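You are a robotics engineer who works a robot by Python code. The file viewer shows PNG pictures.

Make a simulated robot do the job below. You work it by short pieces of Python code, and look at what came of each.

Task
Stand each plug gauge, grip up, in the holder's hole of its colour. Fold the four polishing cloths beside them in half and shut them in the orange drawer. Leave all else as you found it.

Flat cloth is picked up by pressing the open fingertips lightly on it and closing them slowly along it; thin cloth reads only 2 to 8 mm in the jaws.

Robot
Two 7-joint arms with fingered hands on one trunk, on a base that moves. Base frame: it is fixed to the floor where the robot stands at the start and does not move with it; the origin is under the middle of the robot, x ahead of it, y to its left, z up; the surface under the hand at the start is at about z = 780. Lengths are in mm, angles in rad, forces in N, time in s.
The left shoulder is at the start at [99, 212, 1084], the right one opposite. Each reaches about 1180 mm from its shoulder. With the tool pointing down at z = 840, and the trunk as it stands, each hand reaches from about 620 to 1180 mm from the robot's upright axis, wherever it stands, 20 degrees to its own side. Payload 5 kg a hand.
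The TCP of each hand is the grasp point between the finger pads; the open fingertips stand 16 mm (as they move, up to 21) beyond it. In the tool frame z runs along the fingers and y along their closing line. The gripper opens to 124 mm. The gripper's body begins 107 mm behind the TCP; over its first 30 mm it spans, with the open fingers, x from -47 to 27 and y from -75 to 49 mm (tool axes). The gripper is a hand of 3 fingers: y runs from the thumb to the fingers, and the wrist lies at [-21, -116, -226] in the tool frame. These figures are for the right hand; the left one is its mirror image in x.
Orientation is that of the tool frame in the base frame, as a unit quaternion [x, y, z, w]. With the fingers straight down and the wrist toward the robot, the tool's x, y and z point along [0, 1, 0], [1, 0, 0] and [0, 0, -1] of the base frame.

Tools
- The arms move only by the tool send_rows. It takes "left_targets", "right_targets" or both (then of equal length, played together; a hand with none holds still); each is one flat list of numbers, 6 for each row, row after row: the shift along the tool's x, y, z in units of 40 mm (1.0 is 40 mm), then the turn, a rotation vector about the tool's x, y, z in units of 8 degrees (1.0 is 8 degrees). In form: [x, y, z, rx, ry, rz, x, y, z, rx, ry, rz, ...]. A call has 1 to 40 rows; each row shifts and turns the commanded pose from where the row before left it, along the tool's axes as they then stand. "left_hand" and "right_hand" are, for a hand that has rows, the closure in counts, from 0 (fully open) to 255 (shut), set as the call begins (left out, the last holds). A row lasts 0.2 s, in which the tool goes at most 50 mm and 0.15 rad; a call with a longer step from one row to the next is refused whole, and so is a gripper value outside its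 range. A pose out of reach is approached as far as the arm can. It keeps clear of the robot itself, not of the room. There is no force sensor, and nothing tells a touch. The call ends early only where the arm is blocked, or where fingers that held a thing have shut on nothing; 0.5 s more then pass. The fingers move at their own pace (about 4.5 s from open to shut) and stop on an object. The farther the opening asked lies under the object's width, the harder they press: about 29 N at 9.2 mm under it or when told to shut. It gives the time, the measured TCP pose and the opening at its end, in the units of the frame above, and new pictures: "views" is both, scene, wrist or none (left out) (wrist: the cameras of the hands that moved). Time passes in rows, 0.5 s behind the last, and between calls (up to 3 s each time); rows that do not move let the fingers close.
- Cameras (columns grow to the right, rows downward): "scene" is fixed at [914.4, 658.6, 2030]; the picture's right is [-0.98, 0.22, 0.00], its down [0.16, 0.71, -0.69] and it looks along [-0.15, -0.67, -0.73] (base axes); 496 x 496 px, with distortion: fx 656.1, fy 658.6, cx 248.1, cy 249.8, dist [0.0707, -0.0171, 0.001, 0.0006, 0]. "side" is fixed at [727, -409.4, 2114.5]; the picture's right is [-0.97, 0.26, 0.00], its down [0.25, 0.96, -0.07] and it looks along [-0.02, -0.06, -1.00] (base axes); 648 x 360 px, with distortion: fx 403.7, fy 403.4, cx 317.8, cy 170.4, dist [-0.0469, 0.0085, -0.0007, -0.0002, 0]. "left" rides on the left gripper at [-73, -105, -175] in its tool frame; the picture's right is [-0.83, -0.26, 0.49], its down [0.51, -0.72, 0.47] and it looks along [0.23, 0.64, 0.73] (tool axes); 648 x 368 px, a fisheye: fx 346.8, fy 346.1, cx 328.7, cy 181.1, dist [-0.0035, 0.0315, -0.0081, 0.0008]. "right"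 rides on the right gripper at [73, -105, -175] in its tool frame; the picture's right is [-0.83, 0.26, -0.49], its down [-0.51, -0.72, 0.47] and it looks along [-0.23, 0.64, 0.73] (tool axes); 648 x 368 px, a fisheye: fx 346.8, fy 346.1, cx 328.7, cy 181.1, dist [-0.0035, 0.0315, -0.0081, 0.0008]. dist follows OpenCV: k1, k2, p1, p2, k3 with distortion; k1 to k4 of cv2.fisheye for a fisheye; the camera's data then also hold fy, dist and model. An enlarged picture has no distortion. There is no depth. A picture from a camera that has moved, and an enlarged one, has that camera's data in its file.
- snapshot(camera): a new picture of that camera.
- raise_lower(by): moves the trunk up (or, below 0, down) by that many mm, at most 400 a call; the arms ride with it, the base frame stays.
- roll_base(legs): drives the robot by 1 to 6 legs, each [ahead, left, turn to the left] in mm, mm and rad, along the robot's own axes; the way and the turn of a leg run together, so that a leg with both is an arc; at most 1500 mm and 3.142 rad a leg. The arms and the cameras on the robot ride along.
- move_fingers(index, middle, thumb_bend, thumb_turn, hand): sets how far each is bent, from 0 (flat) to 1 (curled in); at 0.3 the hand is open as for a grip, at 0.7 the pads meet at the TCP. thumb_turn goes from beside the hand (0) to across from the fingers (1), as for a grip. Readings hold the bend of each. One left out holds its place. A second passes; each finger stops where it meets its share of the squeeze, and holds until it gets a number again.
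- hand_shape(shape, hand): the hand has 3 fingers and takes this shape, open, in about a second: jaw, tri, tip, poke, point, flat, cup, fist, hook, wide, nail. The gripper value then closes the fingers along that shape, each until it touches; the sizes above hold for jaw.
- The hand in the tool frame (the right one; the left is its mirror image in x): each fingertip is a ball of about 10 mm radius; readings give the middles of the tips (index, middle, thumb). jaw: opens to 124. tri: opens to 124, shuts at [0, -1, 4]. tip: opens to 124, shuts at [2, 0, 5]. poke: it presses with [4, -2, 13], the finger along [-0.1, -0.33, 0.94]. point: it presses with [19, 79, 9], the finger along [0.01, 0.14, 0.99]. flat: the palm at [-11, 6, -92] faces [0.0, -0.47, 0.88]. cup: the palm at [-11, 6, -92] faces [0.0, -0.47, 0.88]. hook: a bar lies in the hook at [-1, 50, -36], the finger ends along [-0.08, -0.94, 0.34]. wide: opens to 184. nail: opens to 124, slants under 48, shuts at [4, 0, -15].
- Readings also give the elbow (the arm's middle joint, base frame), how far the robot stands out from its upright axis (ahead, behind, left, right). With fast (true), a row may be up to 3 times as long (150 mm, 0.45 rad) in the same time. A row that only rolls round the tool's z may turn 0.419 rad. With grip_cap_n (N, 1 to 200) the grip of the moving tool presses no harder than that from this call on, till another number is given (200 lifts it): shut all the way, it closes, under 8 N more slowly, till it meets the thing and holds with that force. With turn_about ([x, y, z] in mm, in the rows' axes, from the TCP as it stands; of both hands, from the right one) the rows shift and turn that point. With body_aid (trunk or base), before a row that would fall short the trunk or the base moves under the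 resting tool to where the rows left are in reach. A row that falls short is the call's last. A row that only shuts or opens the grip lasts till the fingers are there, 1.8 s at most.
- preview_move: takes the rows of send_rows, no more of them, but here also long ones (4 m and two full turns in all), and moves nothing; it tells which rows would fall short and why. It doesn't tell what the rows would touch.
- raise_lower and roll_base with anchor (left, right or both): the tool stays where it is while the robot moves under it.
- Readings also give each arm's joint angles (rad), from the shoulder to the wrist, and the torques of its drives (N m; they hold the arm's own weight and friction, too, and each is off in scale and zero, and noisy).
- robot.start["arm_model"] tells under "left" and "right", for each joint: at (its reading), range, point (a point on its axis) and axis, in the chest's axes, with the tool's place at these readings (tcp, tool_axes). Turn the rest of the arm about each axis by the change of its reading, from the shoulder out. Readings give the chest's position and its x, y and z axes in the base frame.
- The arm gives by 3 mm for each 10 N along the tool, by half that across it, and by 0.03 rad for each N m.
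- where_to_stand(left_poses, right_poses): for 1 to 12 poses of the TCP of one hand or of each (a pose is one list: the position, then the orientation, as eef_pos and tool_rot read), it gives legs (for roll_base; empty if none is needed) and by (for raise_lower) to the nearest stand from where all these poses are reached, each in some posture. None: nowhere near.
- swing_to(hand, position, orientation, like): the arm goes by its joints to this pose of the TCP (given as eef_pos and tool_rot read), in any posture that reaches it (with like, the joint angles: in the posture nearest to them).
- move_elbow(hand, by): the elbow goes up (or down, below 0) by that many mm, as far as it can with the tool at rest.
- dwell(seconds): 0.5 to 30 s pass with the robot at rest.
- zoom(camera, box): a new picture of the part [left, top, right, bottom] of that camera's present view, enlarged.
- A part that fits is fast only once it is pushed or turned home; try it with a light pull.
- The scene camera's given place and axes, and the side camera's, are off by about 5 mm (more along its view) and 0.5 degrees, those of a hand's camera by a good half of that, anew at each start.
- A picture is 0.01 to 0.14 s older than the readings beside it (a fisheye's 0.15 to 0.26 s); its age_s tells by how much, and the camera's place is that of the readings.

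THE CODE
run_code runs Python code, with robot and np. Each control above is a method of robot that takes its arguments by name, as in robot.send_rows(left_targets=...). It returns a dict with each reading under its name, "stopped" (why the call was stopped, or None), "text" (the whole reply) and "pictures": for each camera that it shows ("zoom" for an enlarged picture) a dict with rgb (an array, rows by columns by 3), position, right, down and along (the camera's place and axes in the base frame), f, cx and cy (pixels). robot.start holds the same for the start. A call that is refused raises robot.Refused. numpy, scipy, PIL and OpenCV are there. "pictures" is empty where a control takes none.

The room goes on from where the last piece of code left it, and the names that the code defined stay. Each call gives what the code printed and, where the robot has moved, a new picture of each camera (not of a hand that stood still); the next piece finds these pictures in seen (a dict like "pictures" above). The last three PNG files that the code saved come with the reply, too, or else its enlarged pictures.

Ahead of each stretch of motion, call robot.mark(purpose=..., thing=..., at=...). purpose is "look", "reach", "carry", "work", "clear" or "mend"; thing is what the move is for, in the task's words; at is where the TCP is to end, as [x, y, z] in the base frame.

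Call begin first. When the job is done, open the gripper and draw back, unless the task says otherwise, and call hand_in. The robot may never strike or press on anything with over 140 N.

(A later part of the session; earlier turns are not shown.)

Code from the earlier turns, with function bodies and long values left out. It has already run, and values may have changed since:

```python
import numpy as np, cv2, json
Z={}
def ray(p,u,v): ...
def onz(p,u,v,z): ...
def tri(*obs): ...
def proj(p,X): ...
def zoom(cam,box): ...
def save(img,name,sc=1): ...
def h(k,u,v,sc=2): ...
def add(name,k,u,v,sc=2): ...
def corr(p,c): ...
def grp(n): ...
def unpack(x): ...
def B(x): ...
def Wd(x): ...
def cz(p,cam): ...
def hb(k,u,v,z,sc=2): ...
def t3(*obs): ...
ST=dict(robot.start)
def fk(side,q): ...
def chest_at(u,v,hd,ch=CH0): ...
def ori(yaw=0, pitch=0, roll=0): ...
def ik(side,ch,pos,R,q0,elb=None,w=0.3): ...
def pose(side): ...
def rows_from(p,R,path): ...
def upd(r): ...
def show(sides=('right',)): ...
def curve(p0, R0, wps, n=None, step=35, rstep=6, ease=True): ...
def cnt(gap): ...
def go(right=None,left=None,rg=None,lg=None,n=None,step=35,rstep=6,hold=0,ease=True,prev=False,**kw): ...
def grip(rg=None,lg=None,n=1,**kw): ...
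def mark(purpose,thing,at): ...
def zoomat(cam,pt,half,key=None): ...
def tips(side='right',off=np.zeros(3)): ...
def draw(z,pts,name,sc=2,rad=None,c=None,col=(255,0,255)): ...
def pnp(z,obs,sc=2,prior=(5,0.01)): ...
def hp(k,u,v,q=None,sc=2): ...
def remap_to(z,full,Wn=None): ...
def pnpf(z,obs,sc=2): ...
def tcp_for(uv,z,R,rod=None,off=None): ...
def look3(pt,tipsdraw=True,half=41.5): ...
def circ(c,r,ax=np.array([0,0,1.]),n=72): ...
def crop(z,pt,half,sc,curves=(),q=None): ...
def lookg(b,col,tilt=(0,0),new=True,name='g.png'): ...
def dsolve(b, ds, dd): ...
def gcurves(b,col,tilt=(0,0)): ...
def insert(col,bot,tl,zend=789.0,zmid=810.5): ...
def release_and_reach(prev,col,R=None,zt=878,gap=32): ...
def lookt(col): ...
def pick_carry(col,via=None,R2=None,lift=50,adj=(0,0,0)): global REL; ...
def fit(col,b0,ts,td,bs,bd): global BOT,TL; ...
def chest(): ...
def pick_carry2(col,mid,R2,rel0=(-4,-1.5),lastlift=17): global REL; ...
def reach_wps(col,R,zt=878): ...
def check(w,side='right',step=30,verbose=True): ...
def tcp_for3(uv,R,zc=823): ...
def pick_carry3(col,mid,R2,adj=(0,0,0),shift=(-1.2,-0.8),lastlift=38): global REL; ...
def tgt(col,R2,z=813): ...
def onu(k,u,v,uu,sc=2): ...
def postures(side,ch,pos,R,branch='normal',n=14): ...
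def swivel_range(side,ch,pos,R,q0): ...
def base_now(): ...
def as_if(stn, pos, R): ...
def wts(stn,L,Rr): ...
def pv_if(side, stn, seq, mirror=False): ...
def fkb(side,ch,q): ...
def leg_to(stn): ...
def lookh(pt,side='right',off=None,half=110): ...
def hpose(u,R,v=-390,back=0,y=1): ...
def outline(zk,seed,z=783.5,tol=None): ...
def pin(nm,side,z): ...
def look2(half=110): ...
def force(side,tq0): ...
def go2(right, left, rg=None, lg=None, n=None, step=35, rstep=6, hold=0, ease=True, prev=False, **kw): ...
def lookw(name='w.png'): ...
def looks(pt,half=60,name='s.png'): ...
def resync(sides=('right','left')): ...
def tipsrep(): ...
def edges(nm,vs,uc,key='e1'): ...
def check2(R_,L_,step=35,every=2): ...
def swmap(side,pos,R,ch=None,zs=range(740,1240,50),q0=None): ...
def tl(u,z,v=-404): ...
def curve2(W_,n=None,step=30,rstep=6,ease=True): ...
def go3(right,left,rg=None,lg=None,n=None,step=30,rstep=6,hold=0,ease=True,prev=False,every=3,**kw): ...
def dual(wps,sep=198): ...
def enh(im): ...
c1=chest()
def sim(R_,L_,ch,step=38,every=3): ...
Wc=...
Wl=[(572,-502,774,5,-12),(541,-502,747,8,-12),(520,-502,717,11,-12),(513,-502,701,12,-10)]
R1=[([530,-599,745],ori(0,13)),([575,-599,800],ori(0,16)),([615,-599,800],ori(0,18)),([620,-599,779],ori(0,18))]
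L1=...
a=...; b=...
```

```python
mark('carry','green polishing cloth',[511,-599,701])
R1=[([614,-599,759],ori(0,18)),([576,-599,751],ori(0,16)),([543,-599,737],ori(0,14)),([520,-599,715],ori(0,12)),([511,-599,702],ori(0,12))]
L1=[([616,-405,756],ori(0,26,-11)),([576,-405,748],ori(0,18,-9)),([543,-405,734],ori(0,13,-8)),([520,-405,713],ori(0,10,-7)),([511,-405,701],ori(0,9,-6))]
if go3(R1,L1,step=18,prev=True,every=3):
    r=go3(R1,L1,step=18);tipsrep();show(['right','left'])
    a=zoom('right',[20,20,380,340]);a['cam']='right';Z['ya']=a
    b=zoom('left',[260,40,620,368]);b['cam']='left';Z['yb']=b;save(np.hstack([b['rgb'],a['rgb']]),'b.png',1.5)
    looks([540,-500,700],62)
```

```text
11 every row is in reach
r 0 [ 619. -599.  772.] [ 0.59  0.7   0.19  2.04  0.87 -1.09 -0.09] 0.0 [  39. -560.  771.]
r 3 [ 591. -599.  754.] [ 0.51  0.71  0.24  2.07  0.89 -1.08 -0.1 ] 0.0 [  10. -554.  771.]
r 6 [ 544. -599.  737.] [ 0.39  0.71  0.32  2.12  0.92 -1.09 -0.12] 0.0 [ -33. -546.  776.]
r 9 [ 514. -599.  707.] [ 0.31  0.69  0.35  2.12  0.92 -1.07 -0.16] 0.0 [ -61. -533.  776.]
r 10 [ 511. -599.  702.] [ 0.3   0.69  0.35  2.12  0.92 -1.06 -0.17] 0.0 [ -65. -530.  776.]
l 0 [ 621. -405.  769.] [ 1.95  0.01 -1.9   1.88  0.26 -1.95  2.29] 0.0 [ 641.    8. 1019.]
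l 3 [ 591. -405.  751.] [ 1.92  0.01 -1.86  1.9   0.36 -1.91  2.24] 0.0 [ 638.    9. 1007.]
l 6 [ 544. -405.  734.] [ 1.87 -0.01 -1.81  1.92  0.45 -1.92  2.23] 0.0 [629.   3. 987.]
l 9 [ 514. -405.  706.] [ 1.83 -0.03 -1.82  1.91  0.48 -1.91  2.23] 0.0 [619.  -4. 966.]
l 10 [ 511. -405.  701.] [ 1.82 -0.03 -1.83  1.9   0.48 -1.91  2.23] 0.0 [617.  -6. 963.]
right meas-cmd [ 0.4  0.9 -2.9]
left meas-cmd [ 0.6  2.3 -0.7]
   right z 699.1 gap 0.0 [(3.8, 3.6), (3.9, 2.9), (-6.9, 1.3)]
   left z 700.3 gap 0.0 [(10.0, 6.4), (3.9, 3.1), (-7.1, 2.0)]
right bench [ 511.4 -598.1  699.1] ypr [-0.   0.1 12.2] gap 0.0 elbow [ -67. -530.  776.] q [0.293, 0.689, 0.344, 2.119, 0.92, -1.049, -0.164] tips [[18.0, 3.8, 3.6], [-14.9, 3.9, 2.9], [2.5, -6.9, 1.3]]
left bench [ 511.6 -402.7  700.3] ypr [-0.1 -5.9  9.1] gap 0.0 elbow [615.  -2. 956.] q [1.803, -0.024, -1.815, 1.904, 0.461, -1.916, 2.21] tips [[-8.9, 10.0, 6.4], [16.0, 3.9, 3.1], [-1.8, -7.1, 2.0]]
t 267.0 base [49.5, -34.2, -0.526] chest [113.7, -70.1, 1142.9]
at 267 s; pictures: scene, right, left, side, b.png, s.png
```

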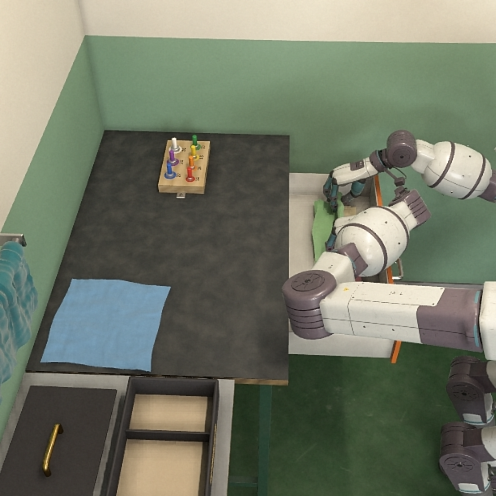

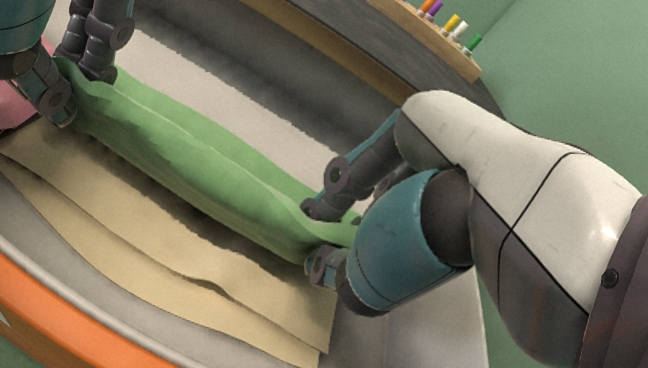

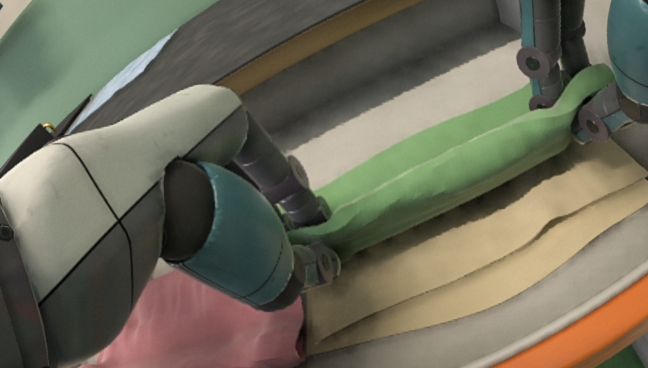

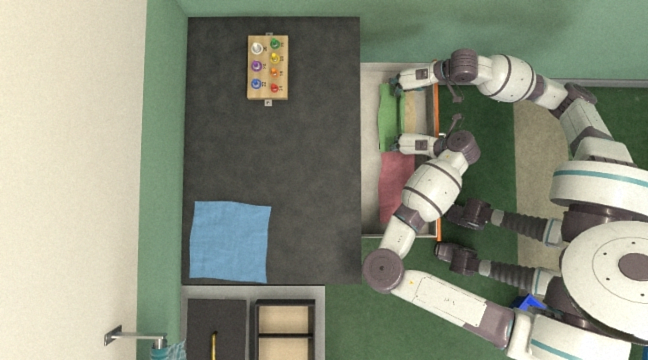

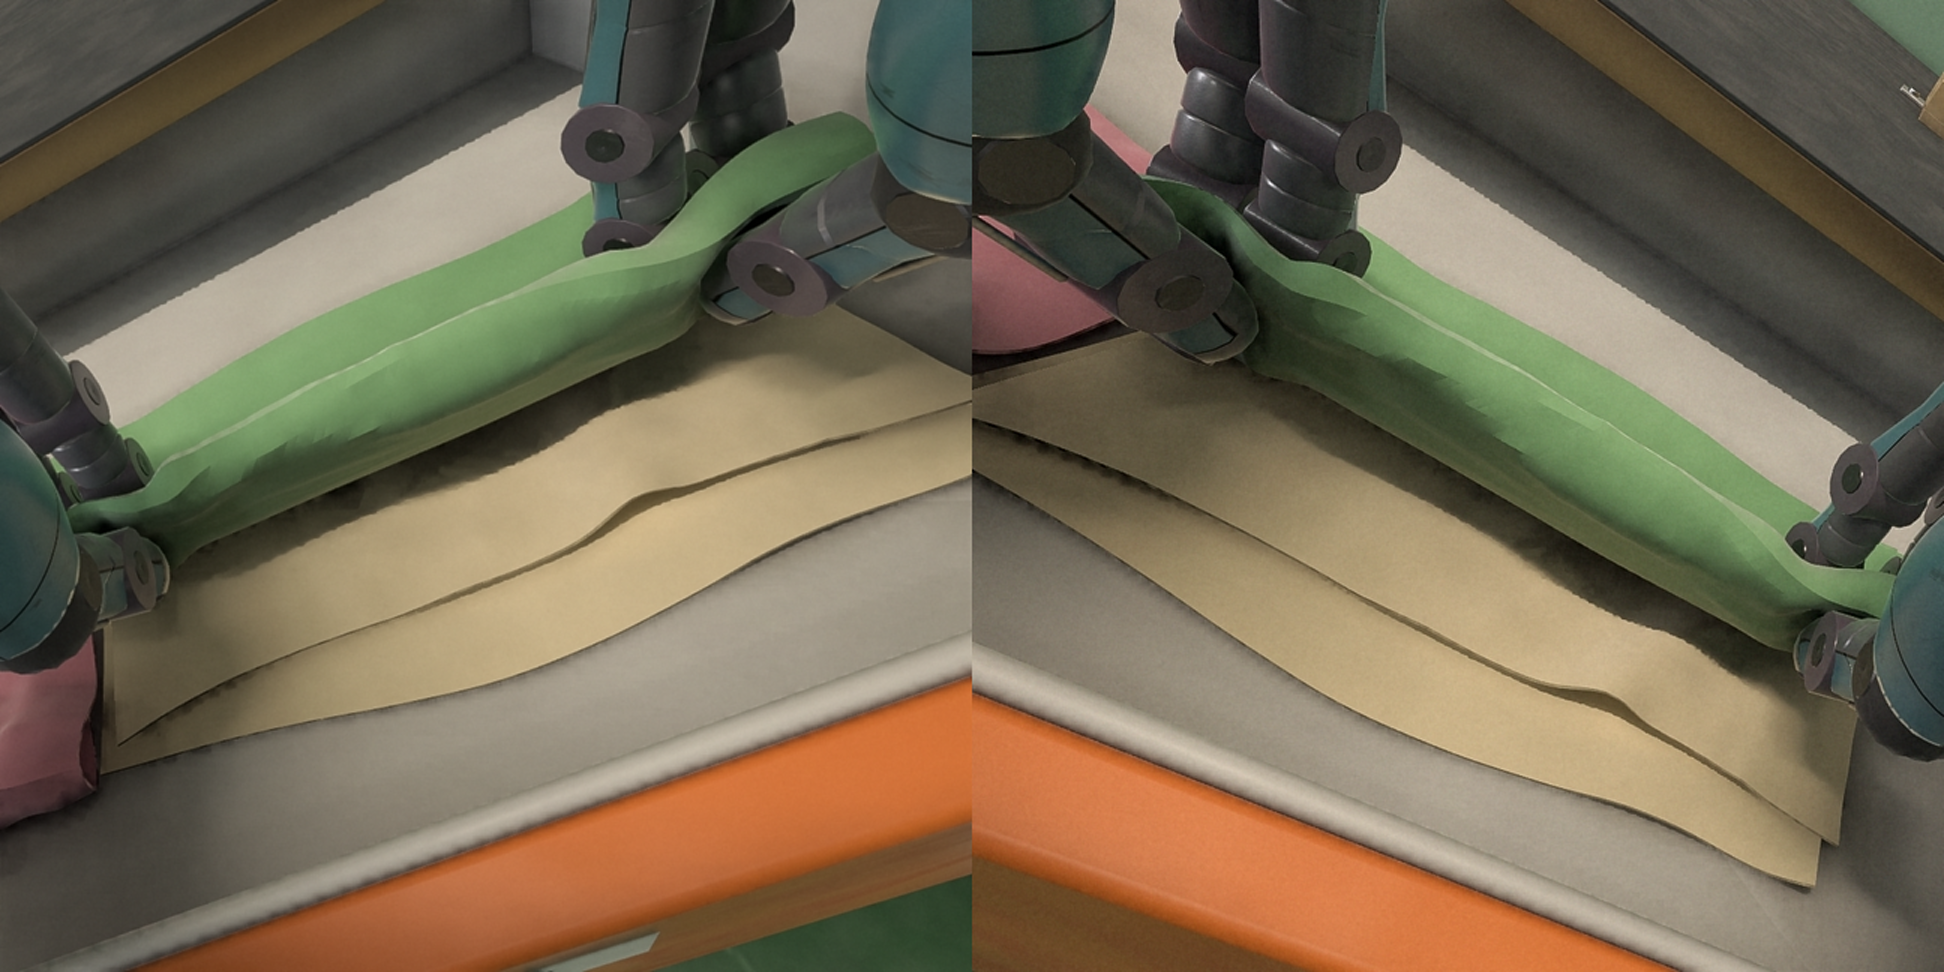

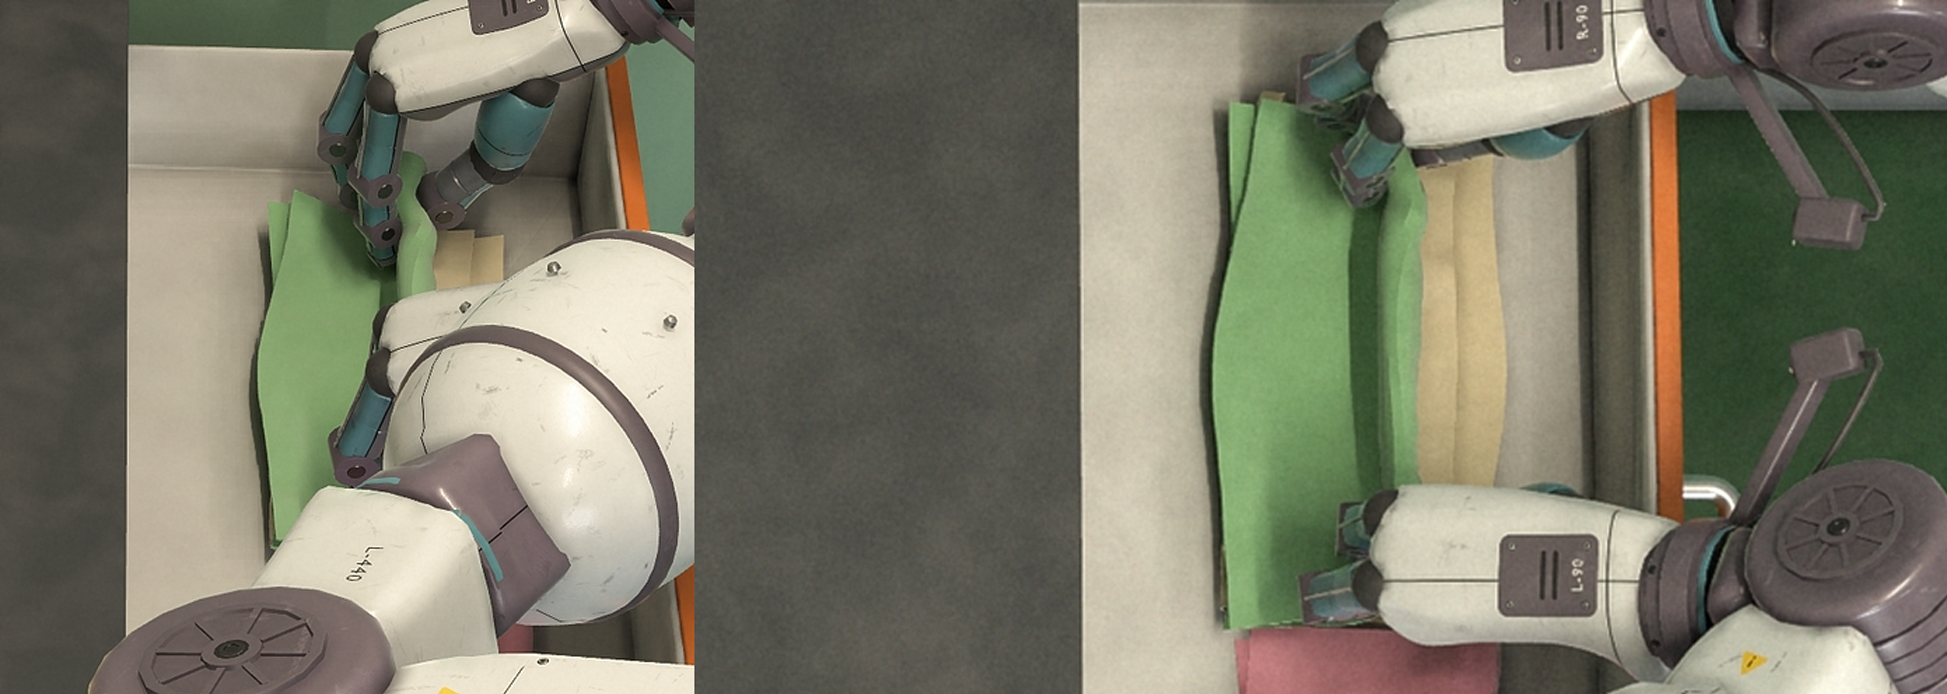

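```python
mark('clear','green polishing cloth',[494,-599,703])
r=go3([([494,-599,704],ori(0,8))],[([494,-405,702],ori(0,6,-6))],rg=cnt(48),lg=cnt(48),n=7,hold=1);tipsrep()
a=zoom('right',[20,20,380,340]);a['cam']='right';Z['ya']=a
b=zoom('left',[260,40,620,368]);b['cam']='left';Z['yb']=b;save(np.hstack([b['rgb'],a['rgb']]),'b.png',1.5)
looks([520,-500,700],62)
```

```text
right meas-cmd [ 1.2  0.8 -4.2]
left meas-cmd [ 0.1  2.3 -1.1]
   right z 699.8 gap 47.7 [(34.3, 4.7), (34.2, 3.8), (-35.1, 4.4)]
   left z 700.9 gap 48.5 [(33.9, 5.1), (34.1, 5.0), (-35.1, 3.7)]
at 269 s; pictures: scene, right, left, side, b.png, s.png
```

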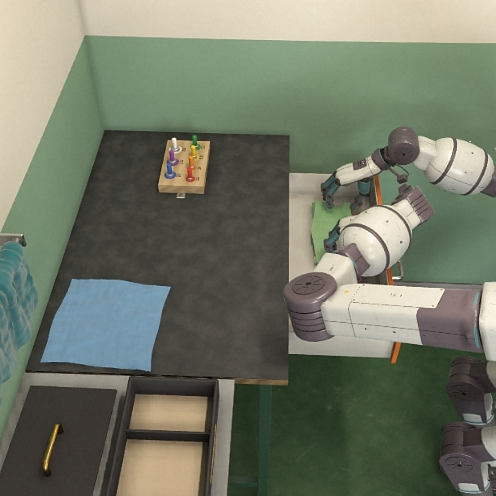

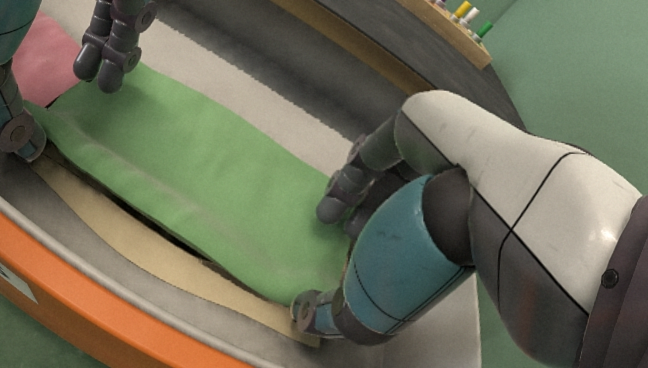

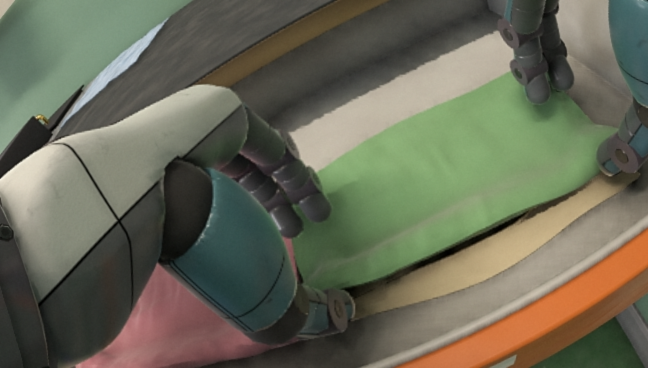

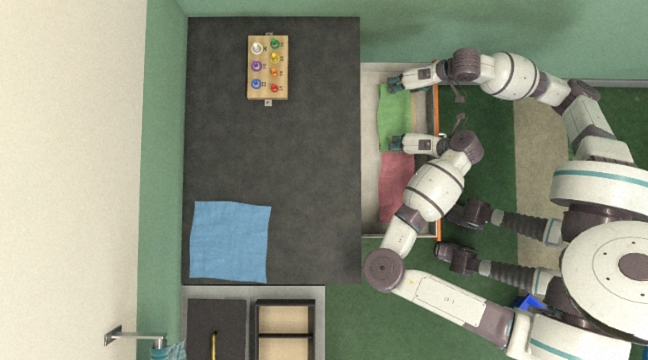

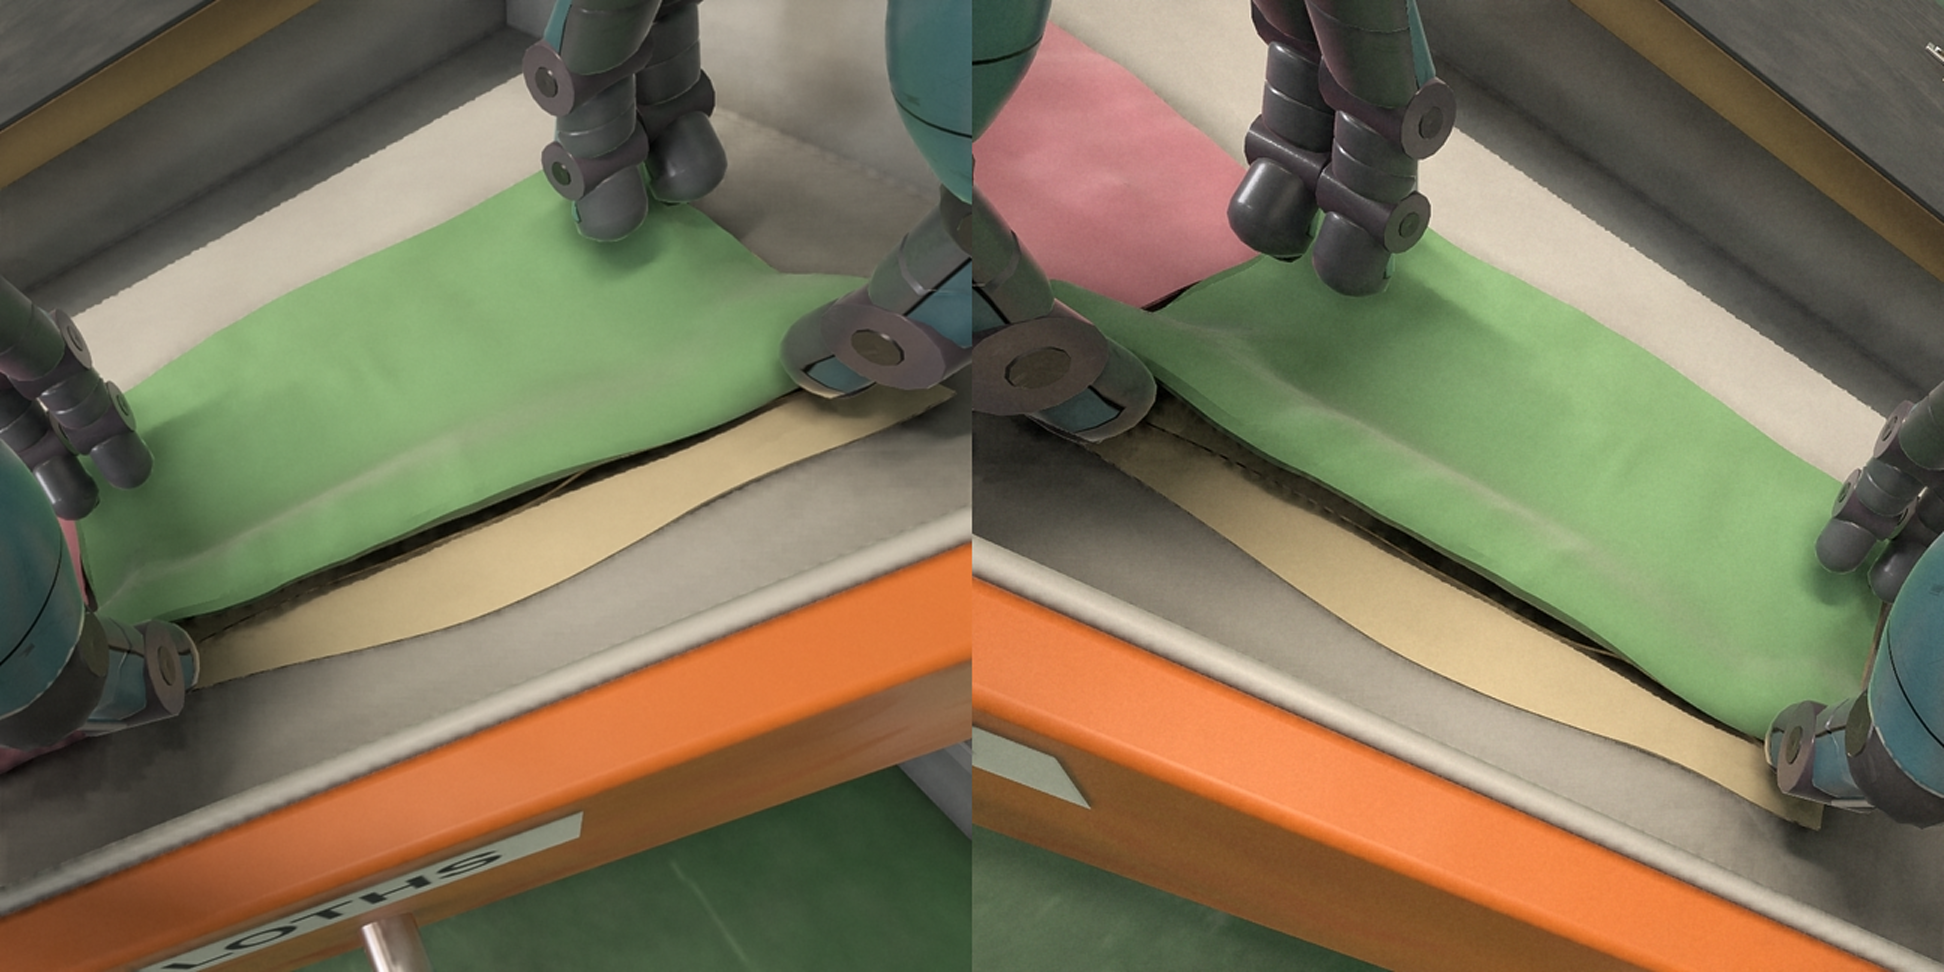

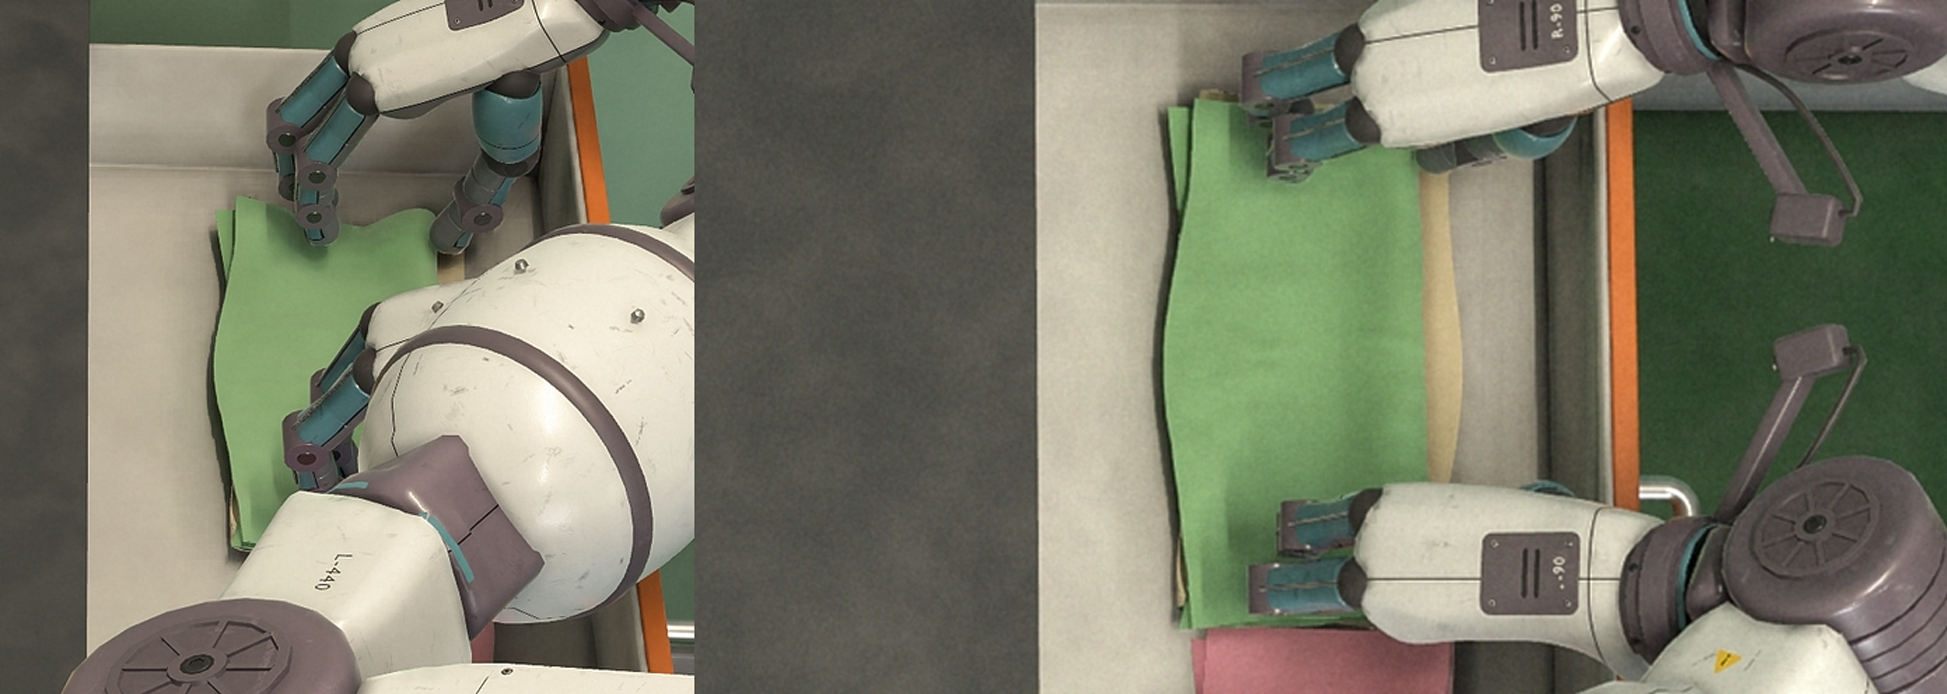

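```python
br=np.array([1083.5,-170.5]);bl=np.array([1094.5,25.5]);YB=-3.6
R1=[([496,-597,775],ori(0,5)),([560,-560,850],ori(0,2)),([720,-400,885],ori(-1,0)),([940,-230,880],ori(-3,0)),([1070,-172,835],ori(YB,0)),([*br,793],ori(YB,0))]
L1=[([496,-403,775],ori(0,3,-8)),([560,-364,850],ori(0,0,-8)),([722,-204,885],ori(-1,0,-3)),([948,-34,880],ori(-3,0)),([1081,24,835],ori(YB,0)),([*bl,793],ori(YB,0))]
R2,L2=dual([(1075,-75,890,0,0),(850,-150,895,0,0),(660,-240,885,5,-3),(620,-250,830,14,-5),(618,-250,765,16,-5),(576,-250,752,14,-5),(520,-250,715,10,-5)],195)
print('high');sim(R1+R2,L1+L2,c1,every=4)
print('low');sim(R1+R2,L1+L2,chest(),every=4)
```

```text
high
r 0 [ 494. -599.  715.] [ 0.23  0.68  0.29  2.05  0.89 -1.06 -0.19] 0.0 [ -74. -523.  838.]
r 4 [ 496. -597.  773.] [ 0.29  0.75  0.31  2.12  0.91 -1.19 -0.09] 0.0 [ -58. -553.  856.]
r 8 [ 549. -567.  844.] [ 0.54  0.81  0.15  2.14  0.89 -1.38  0.08] 0.0 [  24. -593.  873.]
r 12 [ 632. -491.  874.] [ 0.86  0.7  -0.13  2.1   0.75 -1.54  0.22] 0.0 [ 144. -580.  861.]
r 16 [ 738. -384.  885.] [ 1.11  0.48 -0.38  1.96  0.56 -1.63  0.32] 0.0 [ 277. -517.  857.]
r 20 [ 851. -289.  883.] [ 1.28  0.26 -0.53  1.69  0.41 -1.58  0.37] 0.0 [ 379. -439.  879.]
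r 24 [ 974. -212.  876.] [ 1.46  0.05 -0.61  1.26  0.32 -1.42  0.38] 0.0 [ 465. -354.  938.]
r 28 [1082. -171.  799.] [ 1.68 -0.18 -0.62  0.53  0.31 -1.    0.31] 0.0 [ 528. -256. 1033.]
r 32 [1061. -177.  892.] [ 1.66 -0.11 -0.61  0.82  0.36 -1.23  0.27] 0.0 [ 522. -293. 1025.]
r 36 [ 906. -227.  895.] [ 1.38  0.14 -0.59  1.52  0.37 -1.54  0.36] 0.0 [ 429. -390.  906.]
r 40 [ 758. -292.  893.] [ 1.14  0.36 -0.48  1.98  0.44 -1.66  0.39] 0.0 [ 316. -467.  846.]
r 44 [ 642. -342.  874.] [ 0.86  0.54 -0.33  2.28  0.47 -1.55  0.39] 0.0 [ 176. -516.  815.]
r 48 [ 618. -348.  766.] [ 0.54  0.56 -0.3   2.26  0.3  -1.14  0.36] 0.0 [  52. -494.  789.]
r 52 [ 549. -348.  738.] [ 0.39  0.62 -0.25  2.34  0.29 -1.13  0.38] 0.0 [ -13. -501.  802.]
r 55 [ 520. -348.  715.] [ 0.31  0.64 -0.24  2.35  0.28 -1.11  0.38] 0.0 [ -43. -501.  810.]
l 0 [ 494. -405.  713.] [ 1.69 -0.02 -1.86  1.84  0.45 -1.82  2.23] 0.0 [596.   5. 999.]
l 4 [ 496. -403.  773.] [ 1.74  0.01 -1.76  1.93  0.53 -1.85  2.2 ] 0.0 [ 611.   17. 1023.]
l 8 [ 549. -372.  844.] [ 1.82  0.14 -1.64  2.    0.65 -1.82  2.1 ] 0.0 [ 641.   71. 1066.]
l 12 [ 633. -295.  874.] [ 1.89  0.35 -1.6   2.05  0.72 -1.74  1.94] 0.0 [ 659.  169. 1102.]
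l 16 [ 740. -188.  885.] [ 1.94  0.6  -1.59  2.03  0.76 -1.57  1.71] 0.0 [ 648.  288. 1131.]
l 20 [856. -93. 883.] [ 1.96  0.77 -1.58  1.87  0.8  -1.36  1.44] 0.0 [ 623.  362. 1146.]
l 24 [983. -16. 876.] [ 1.96  0.79 -1.58  1.57  0.89 -1.15  1.15] 0.0 [ 618.  374. 1150.]
l 28 [1093.   25.  799.] [ 1.88  0.67 -1.58  1.13  0.98 -0.91  0.89] 0.0 [ 635.  319. 1114.]
l 32 [1057.   18.  892.] [ 1.99  0.74 -1.56  1.34  0.96 -1.1   1.02] 0.0 [ 629.  352. 1156.]
l 36 [905. -32. 895.] [ 1.98  0.84 -1.58  1.8   0.84 -1.31  1.34] 0.0 [ 609.  393. 1157.]
l 40 [758. -97. 893.] [ 1.95  0.79 -1.6   2.13  0.73 -1.54  1.66] 0.0 [ 619.  371. 1143.]
l 44 [ 642. -147.  874.] [ 1.88  0.64 -1.67  2.33  0.54 -1.78  1.94] 0.0 [ 639.  306. 1107.]
l 48 [ 618. -152.  766.] [ 1.74  0.56 -1.88  2.27  0.17 -1.81  2.08] 0.0 [ 627.  279. 1038.]
l 52 [ 549. -152.  738.] [ 1.66  0.51 -1.91  2.32  0.15 -1.89  2.14] 0.0 [ 617.  259. 1002.]
l 55 [ 520. -152.  715.] [ 1.61  0.49 -1.93  2.32  0.14 -1.9   2.17] 0.0 [608. 252. 981.]
low
r 0 [ 494. -599.  715.] [ 0.29  0.74  0.36  2.15  0.94 -1.15 -0.11] 0.0 [ -68. -549.  793.]
r 4 [ 496. -597.  773.] [ 0.36  0.82  0.38  2.2   0.99 -1.28 -0.01] 0.0 [ -47. -584.  818.]
r 8 [ 549. -567.  844.] [ 0.66  0.92  0.17  2.2   1.   -1.43  0.17] 0.0 [  38. -632.  850.]
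r 12 [ 632. -491.  874.] [ 1.03  0.8  -0.16  2.15  0.86 -1.6   0.32] 0.0 [ 168. -620.  841.]
r 16 [ 738. -384.  885.] [ 1.3   0.55 -0.43  2.    0.67 -1.71  0.41] 0.0 [ 308. -554.  836.]
r 20 [ 851. -289.  883.] [ 1.46  0.32 -0.6   1.74  0.51 -1.66  0.46] 0.0 [ 410. -473.  857.]
r 24 [ 974. -212.  876.] [ 1.62  0.1  -0.68  1.33  0.42 -1.51  0.45] 0.0 [ 490. -384.  909.]
r 28 [1082. -171.  799.] [ 1.76 -0.12 -0.71  0.72  0.39 -1.15  0.38] 0.0 [ 538. -289.  971.]
r 32 [1061. -177.  892.] [ 1.79 -0.06 -0.68  0.91  0.45 -1.32  0.33] 0.0 [ 539. -318.  986.]
r 36 [ 906. -227.  895.] [ 1.55  0.19 -0.65  1.57  0.48 -1.62  0.44] 0.0 [ 459. -422.  883.]
r 40 [ 758. -292.  893.] [ 1.34  0.42 -0.54  2.02  0.55 -1.74  0.49] 0.0 [ 355. -505.  828.]
r 44 [ 642. -342.  874.] [ 1.07  0.62 -0.37  2.34  0.59 -1.65  0.51] 0.0 [ 221. -561.  795.]
r 48 [ 618. -348.  766.] [ 0.71  0.67 -0.33  2.36  0.36 -1.26  0.48] 0.0 [  88. -547.  757.]
r 52 [ 549. -348.  738.] [ 0.55  0.74 -0.28  2.45  0.36 -1.25  0.51] 0.0 [  22. -557.  772.]
r 55 [ 520. -348.  715.] [ 0.46  0.77 -0.27  2.47  0.35 -1.22  0.52] 0.0 [ -10. -558.  780.]
l 0 [ 494. -405.  713.] [ 1.79 -0.02 -1.77  1.93  0.5  -1.92  2.2 ] 0.0 [614.  -1. 952.]
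l 4 [ 496. -403.  773.] [ 1.83  0.   -1.66  2.    0.59 -1.96  2.17] 0.0 [627.   8. 975.]
l 8 [ 549. -372.  844.] [ 1.91  0.12 -1.52  2.06  0.71 -1.94  2.06] 0.0 [ 654.   61. 1014.]
l 12 [ 633. -295.  874.] [ 1.96  0.34 -1.46  2.1   0.78 -1.86  1.9 ] 0.0 [ 672.  162. 1044.]
l 16 [ 740. -188.  885.] [ 2.    0.6  -1.43  2.08  0.82 -1.7   1.65] 0.0 [ 659.  286. 1068.]
l 20 [856. -93. 883.] [ 2.    0.78 -1.42  1.92  0.85 -1.49  1.37] 0.0 [ 631.  365. 1079.]
l 24 [983. -16. 876.] [ 2.01  0.81 -1.41  1.62  0.91 -1.29  1.08] 0.0 [ 624.  381. 1083.]
l 28 [1093.   25.  799.] [ 1.94  0.71 -1.42  1.23  0.94 -1.05  0.85] 0.0 [ 639.  337. 1053.]
l 32 [1057.   18.  892.] [ 2.04  0.77 -1.4   1.4   0.95 -1.24  0.96] 0.0 [ 635.  359. 1092.]
l 36 [905. -32. 895.] [ 2.02  0.85 -1.41  1.84  0.88 -1.44  1.27] 0.0 [ 616.  396. 1090.]
l 40 [758. -97. 893.] [ 2.    0.79 -1.43  2.18  0.8  -1.66  1.59] 0.0 [ 628.  371. 1079.]
l 44 [ 642. -147.  874.] [ 1.95  0.63 -1.51  2.39  0.64 -1.89  1.88] 0.0 [ 651.  301. 1049.]
l 48 [ 618. -152.  766.] [ 1.82  0.58 -1.76  2.37  0.24 -1.91  2.01] 0.0 [641. 280. 985.]
l 52 [ 549. -152.  738.] [ 1.81  0.5  -1.86  2.43  0.28 -1.99  2.15] 0.0 [644. 246. 971.]
l 55 [ 520. -152.  715.] [ 1.82  0.45 -1.94  2.43  0.3  -1.99  2.25] 0.0 [647. 225. 970.]
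at 269 s; pictures: none, as the robot has not moved
```

```python
mark('clear','green polishing cloth',[494,-599,772])
r=upd(robot.raise_lower(by=70));resync();show(['right','left'])
R1=[([530,-580,835],ori(0,3)),([720,-400,885],ori(-1,0)),([940,-230,875],ori(-3,0)),([1072,-172,825],ori(YB,0)),([*br,799],ori(YB,0.2,-1))]
L1=[([530,-382,835],ori(0,0,-7)),([722,-204,885],ori(-1,0,-3)),([948,-34,875],ori(-3,0)),([1083,24,825],ori(YB,0)),([*bl,799],ori(YB,0.2,1.5))]
go3(R1,L1,step=38,prev=True,every=4)
go3(R1+[([*br,788],ori(YB,0.2,-1))],L1+[([*bl,788],ori(YB,0.2,1.5))],step=38,prev=True,every=0)
```

```text
right bench [ 495.1 -597.9  769.2] ypr [-0.2 -0.2  8.4] gap 47.7 elbow [ -92. -602.  927.] q [0.154, 0.934, 0.262, 2.124, 0.939, -0.937, 0.044] tips [[7.7, 34.3, 4.7], [-15.8, 34.2, 3.8], [-0.2, -35.1, 4.4]]
left bench [ 494.2 -402.5  770.1] ypr [-0.2 -5.7  6.1] gap 48.4 elbow [543.  34. 901.] q [1.426, 0.007, -1.539, 1.908, 0.159, -2.011, 1.852] tips [[-8.2, 33.9, 5.1], [16.0, 34.1, 5.0], [0.1, -35.1, 3.7]]
t 270.2 base [49.5, -34.2, -0.526] chest [103.6, -64.9, 1207.9]
27 every row is in reach
r 0 [ 500. -596.  781.] [ 0.18  0.95  0.25  2.13  0.95 -0.97  0.07] 0.0 [ -84. -610.  932.]
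r 4 [ 541. -572.  842.] [ 0.47  1.04  0.07  2.14  0.97 -1.17  0.21] 0.0 [ -12. -648.  954.]
r 8 [ 640. -478.  877.] [ 0.92  0.83 -0.28  2.11  0.8  -1.44  0.35] 0.0 [ 140. -620.  905.]
r 12 [ 752. -372.  885.] [ 1.19  0.55 -0.51  1.93  0.61 -1.57  0.42] 0.0 [ 286. -546.  888.]
r 16 [ 866. -278.  880.] [ 1.35  0.31 -0.65  1.64  0.47 -1.53  0.46] 0.0 [ 391. -460.  905.]
r 20 [ 990. -204.  866.] [ 1.52  0.07 -0.72  1.19  0.39 -1.35  0.44] 0.0 [ 476. -365.  959.]
r 24 [1073. -172.  824.] [ 1.67 -0.12 -0.73  0.67  0.39 -1.08  0.37] 0.0 [ 524. -282. 1026.]
r 26 [1084. -171.  799.] [ 1.7  -0.17 -0.74  0.52  0.38 -0.99  0.35] 0.0 [ 531. -261. 1041.]
l 0 [ 499. -400.  782.] [ 1.54  0.02 -1.6   1.92  0.3  -1.99  1.96] 0.0 [574.  30. 943.]
l 4 [ 542. -374.  842.] [ 1.6   0.11 -1.45  1.99  0.46 -1.97  1.88] 0.0 [602.  70. 972.]
l 8 [ 641. -280.  877.] [ 1.66  0.35 -1.36  2.07  0.56 -1.88  1.72] 0.0 [ 630.  181. 1009.]
l 12 [ 755. -176.  885.] [ 1.69  0.6  -1.29  2.02  0.63 -1.69  1.51] 0.0 [ 624.  296. 1043.]
l 16 [872. -82. 880.] [ 1.71  0.75 -1.26  1.84  0.7  -1.46  1.26] 0.0 [ 606.  362. 1066.]
l 20 [999.  -8. 866.] [ 1.73  0.76 -1.24  1.52  0.78 -1.24  0.99] 0.0 [ 608.  365. 1077.]
l 24 [1084.   24.  824.] [ 1.73  0.67 -1.24  1.19  0.82 -1.07  0.8 ] 0.0 [ 622.  326. 1068.]
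l 26 [1094.   26.  799.] [ 1.72  0.64 -1.26  1.13  0.8  -1.03  0.79] 0.0 [ 625.  312. 1060.]
28 every row is in reach
at 270 s; pictures: scene, right, left, side
```

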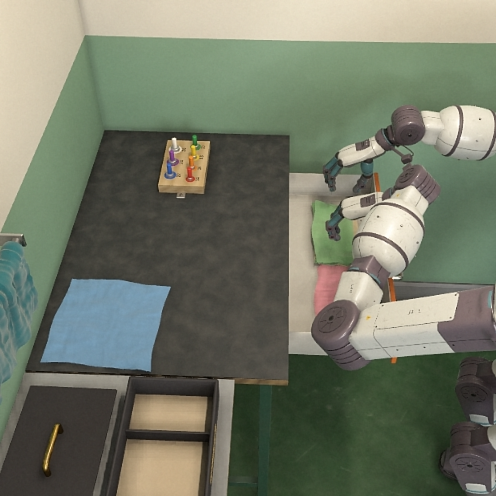

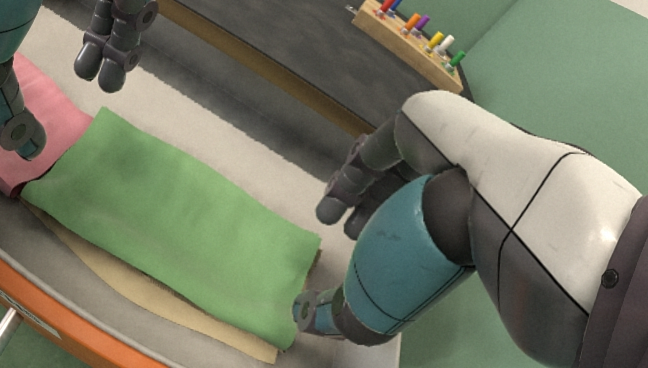

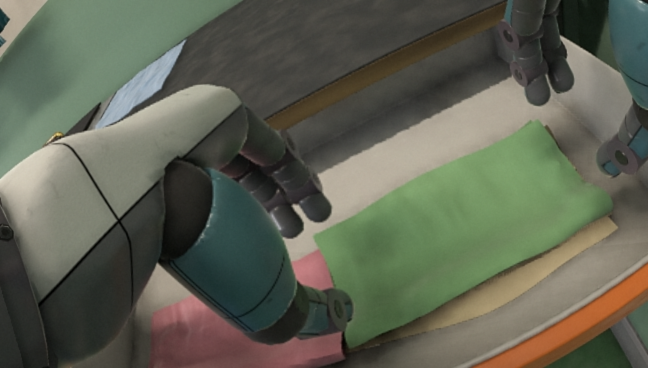

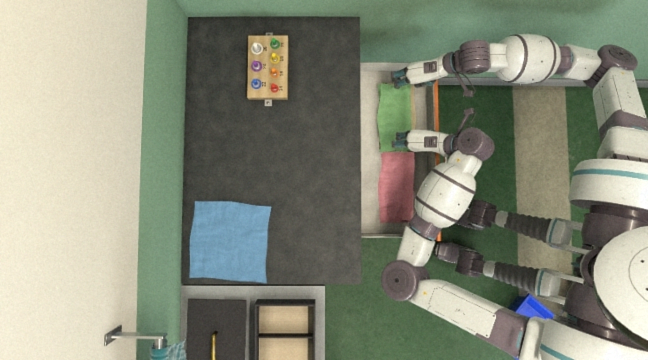

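```python
L1[0]=([530,-382,835],ori(0,-4,-14));L1[1]=([722,-204,885],ori(-1,0,-6))
mark('reach','blue polishing cloth',[*br,792])
if go3(R1,L1,step=38,prev=True,every=6):
    r=go3(R1,L1,rg=0,lg=0,step=38);show(['right','left'])
    TQ={s:np.array(ST[s+'_joint torques']) for s in ('right','left')}
    lookw();looks([520,-380,690],100)
```

```text
27 every row is in reach
r 0 [ 499. -596.  780.] [ 0.18  0.95  0.25  2.13  0.95 -0.97  0.06] 0.0 [ -85. -609.  932.]
r 6 [ 581. -538.  860.] [ 0.68  0.97 -0.09  2.14  0.91 -1.29  0.28] 0.0 [  48. -645.  935.]
r 12 [ 750. -374.  885.] [ 1.18  0.56 -0.51  1.93  0.61 -1.57  0.42] 0.0 [ 283. -547.  888.]
r 18 [ 924. -239.  876.] [ 1.43  0.2  -0.69  1.45  0.43 -1.46  0.46] 0.0 [ 434. -416.  926.]
r 24 [1073. -172.  824.] [ 1.67 -0.12 -0.73  0.67  0.39 -1.08  0.37] 0.0 [ 524. -282. 1026.]
r 26 [1084. -171.  799.] [ 1.7  -0.17 -0.74  0.52  0.38 -0.99  0.35] 0.0 [ 531. -261. 1041.]
l 0 [ 498. -401.  781.] [ 1.48  0.03 -1.55  1.93  0.24 -1.99  1.91] 0.0 [561.  38. 922.]
l 6 [ 582. -339.  860.] [ 1.53  0.24 -1.32  2.07  0.46 -1.88  1.78] 0.0 [601. 134. 953.]
l 12 [ 753. -178.  885.] [ 1.61  0.6  -1.21  2.03  0.59 -1.69  1.48] 0.0 [ 612.  299. 1015.]
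l 18 [932. -43. 876.] [ 1.66  0.76 -1.16  1.71  0.7  -1.39  1.1 ] 0.0 [ 599.  368. 1054.]
l 24 [1084.   24.  824.] [ 1.69  0.66 -1.16  1.19  0.78 -1.1   0.77] 0.0 [ 618.  323. 1053.]
l 26 [1094.   26.  799.] [ 1.68  0.63 -1.17  1.13  0.76 -1.06  0.76] 0.0 [ 621.  308. 1046.]
right meas-cmd [-1.1  0.4  0.4]
left meas-cmd [-0.7  0.4 -0.9]
right bench [1082.4 -170.1  799.4] ypr [-3.3 -0.6 -0.1] gap 122.9 elbow [ 535. -278. 1059.] q [1.759, -0.122, -1.021, 0.515, 0.642, -0.948, 0.422] tips [[8.9, 65.6, 6.2], [-16.0, 72.2, 4.8], [0.0, -71.3, 1.3]]
left bench [1093.8   25.9  798.1] ypr [-3.7  1.3 -0.1] gap 119.3 elbow [ 625.  312. 1062.] q [1.73, 0.641, -1.272, 1.122, 0.819, -1.028, 0.787] tips [[-9.1, 71.3, 3.7], [15.9, 71.3, 5.8], [-0.6, -72.5, 2.1]]
t 276.3 base [49.5, -34.2, -0.528] chest [103.1, -64.3, 1208.0]
at 276 s; pictures: scene, right, left, side, w.png, s.png
```

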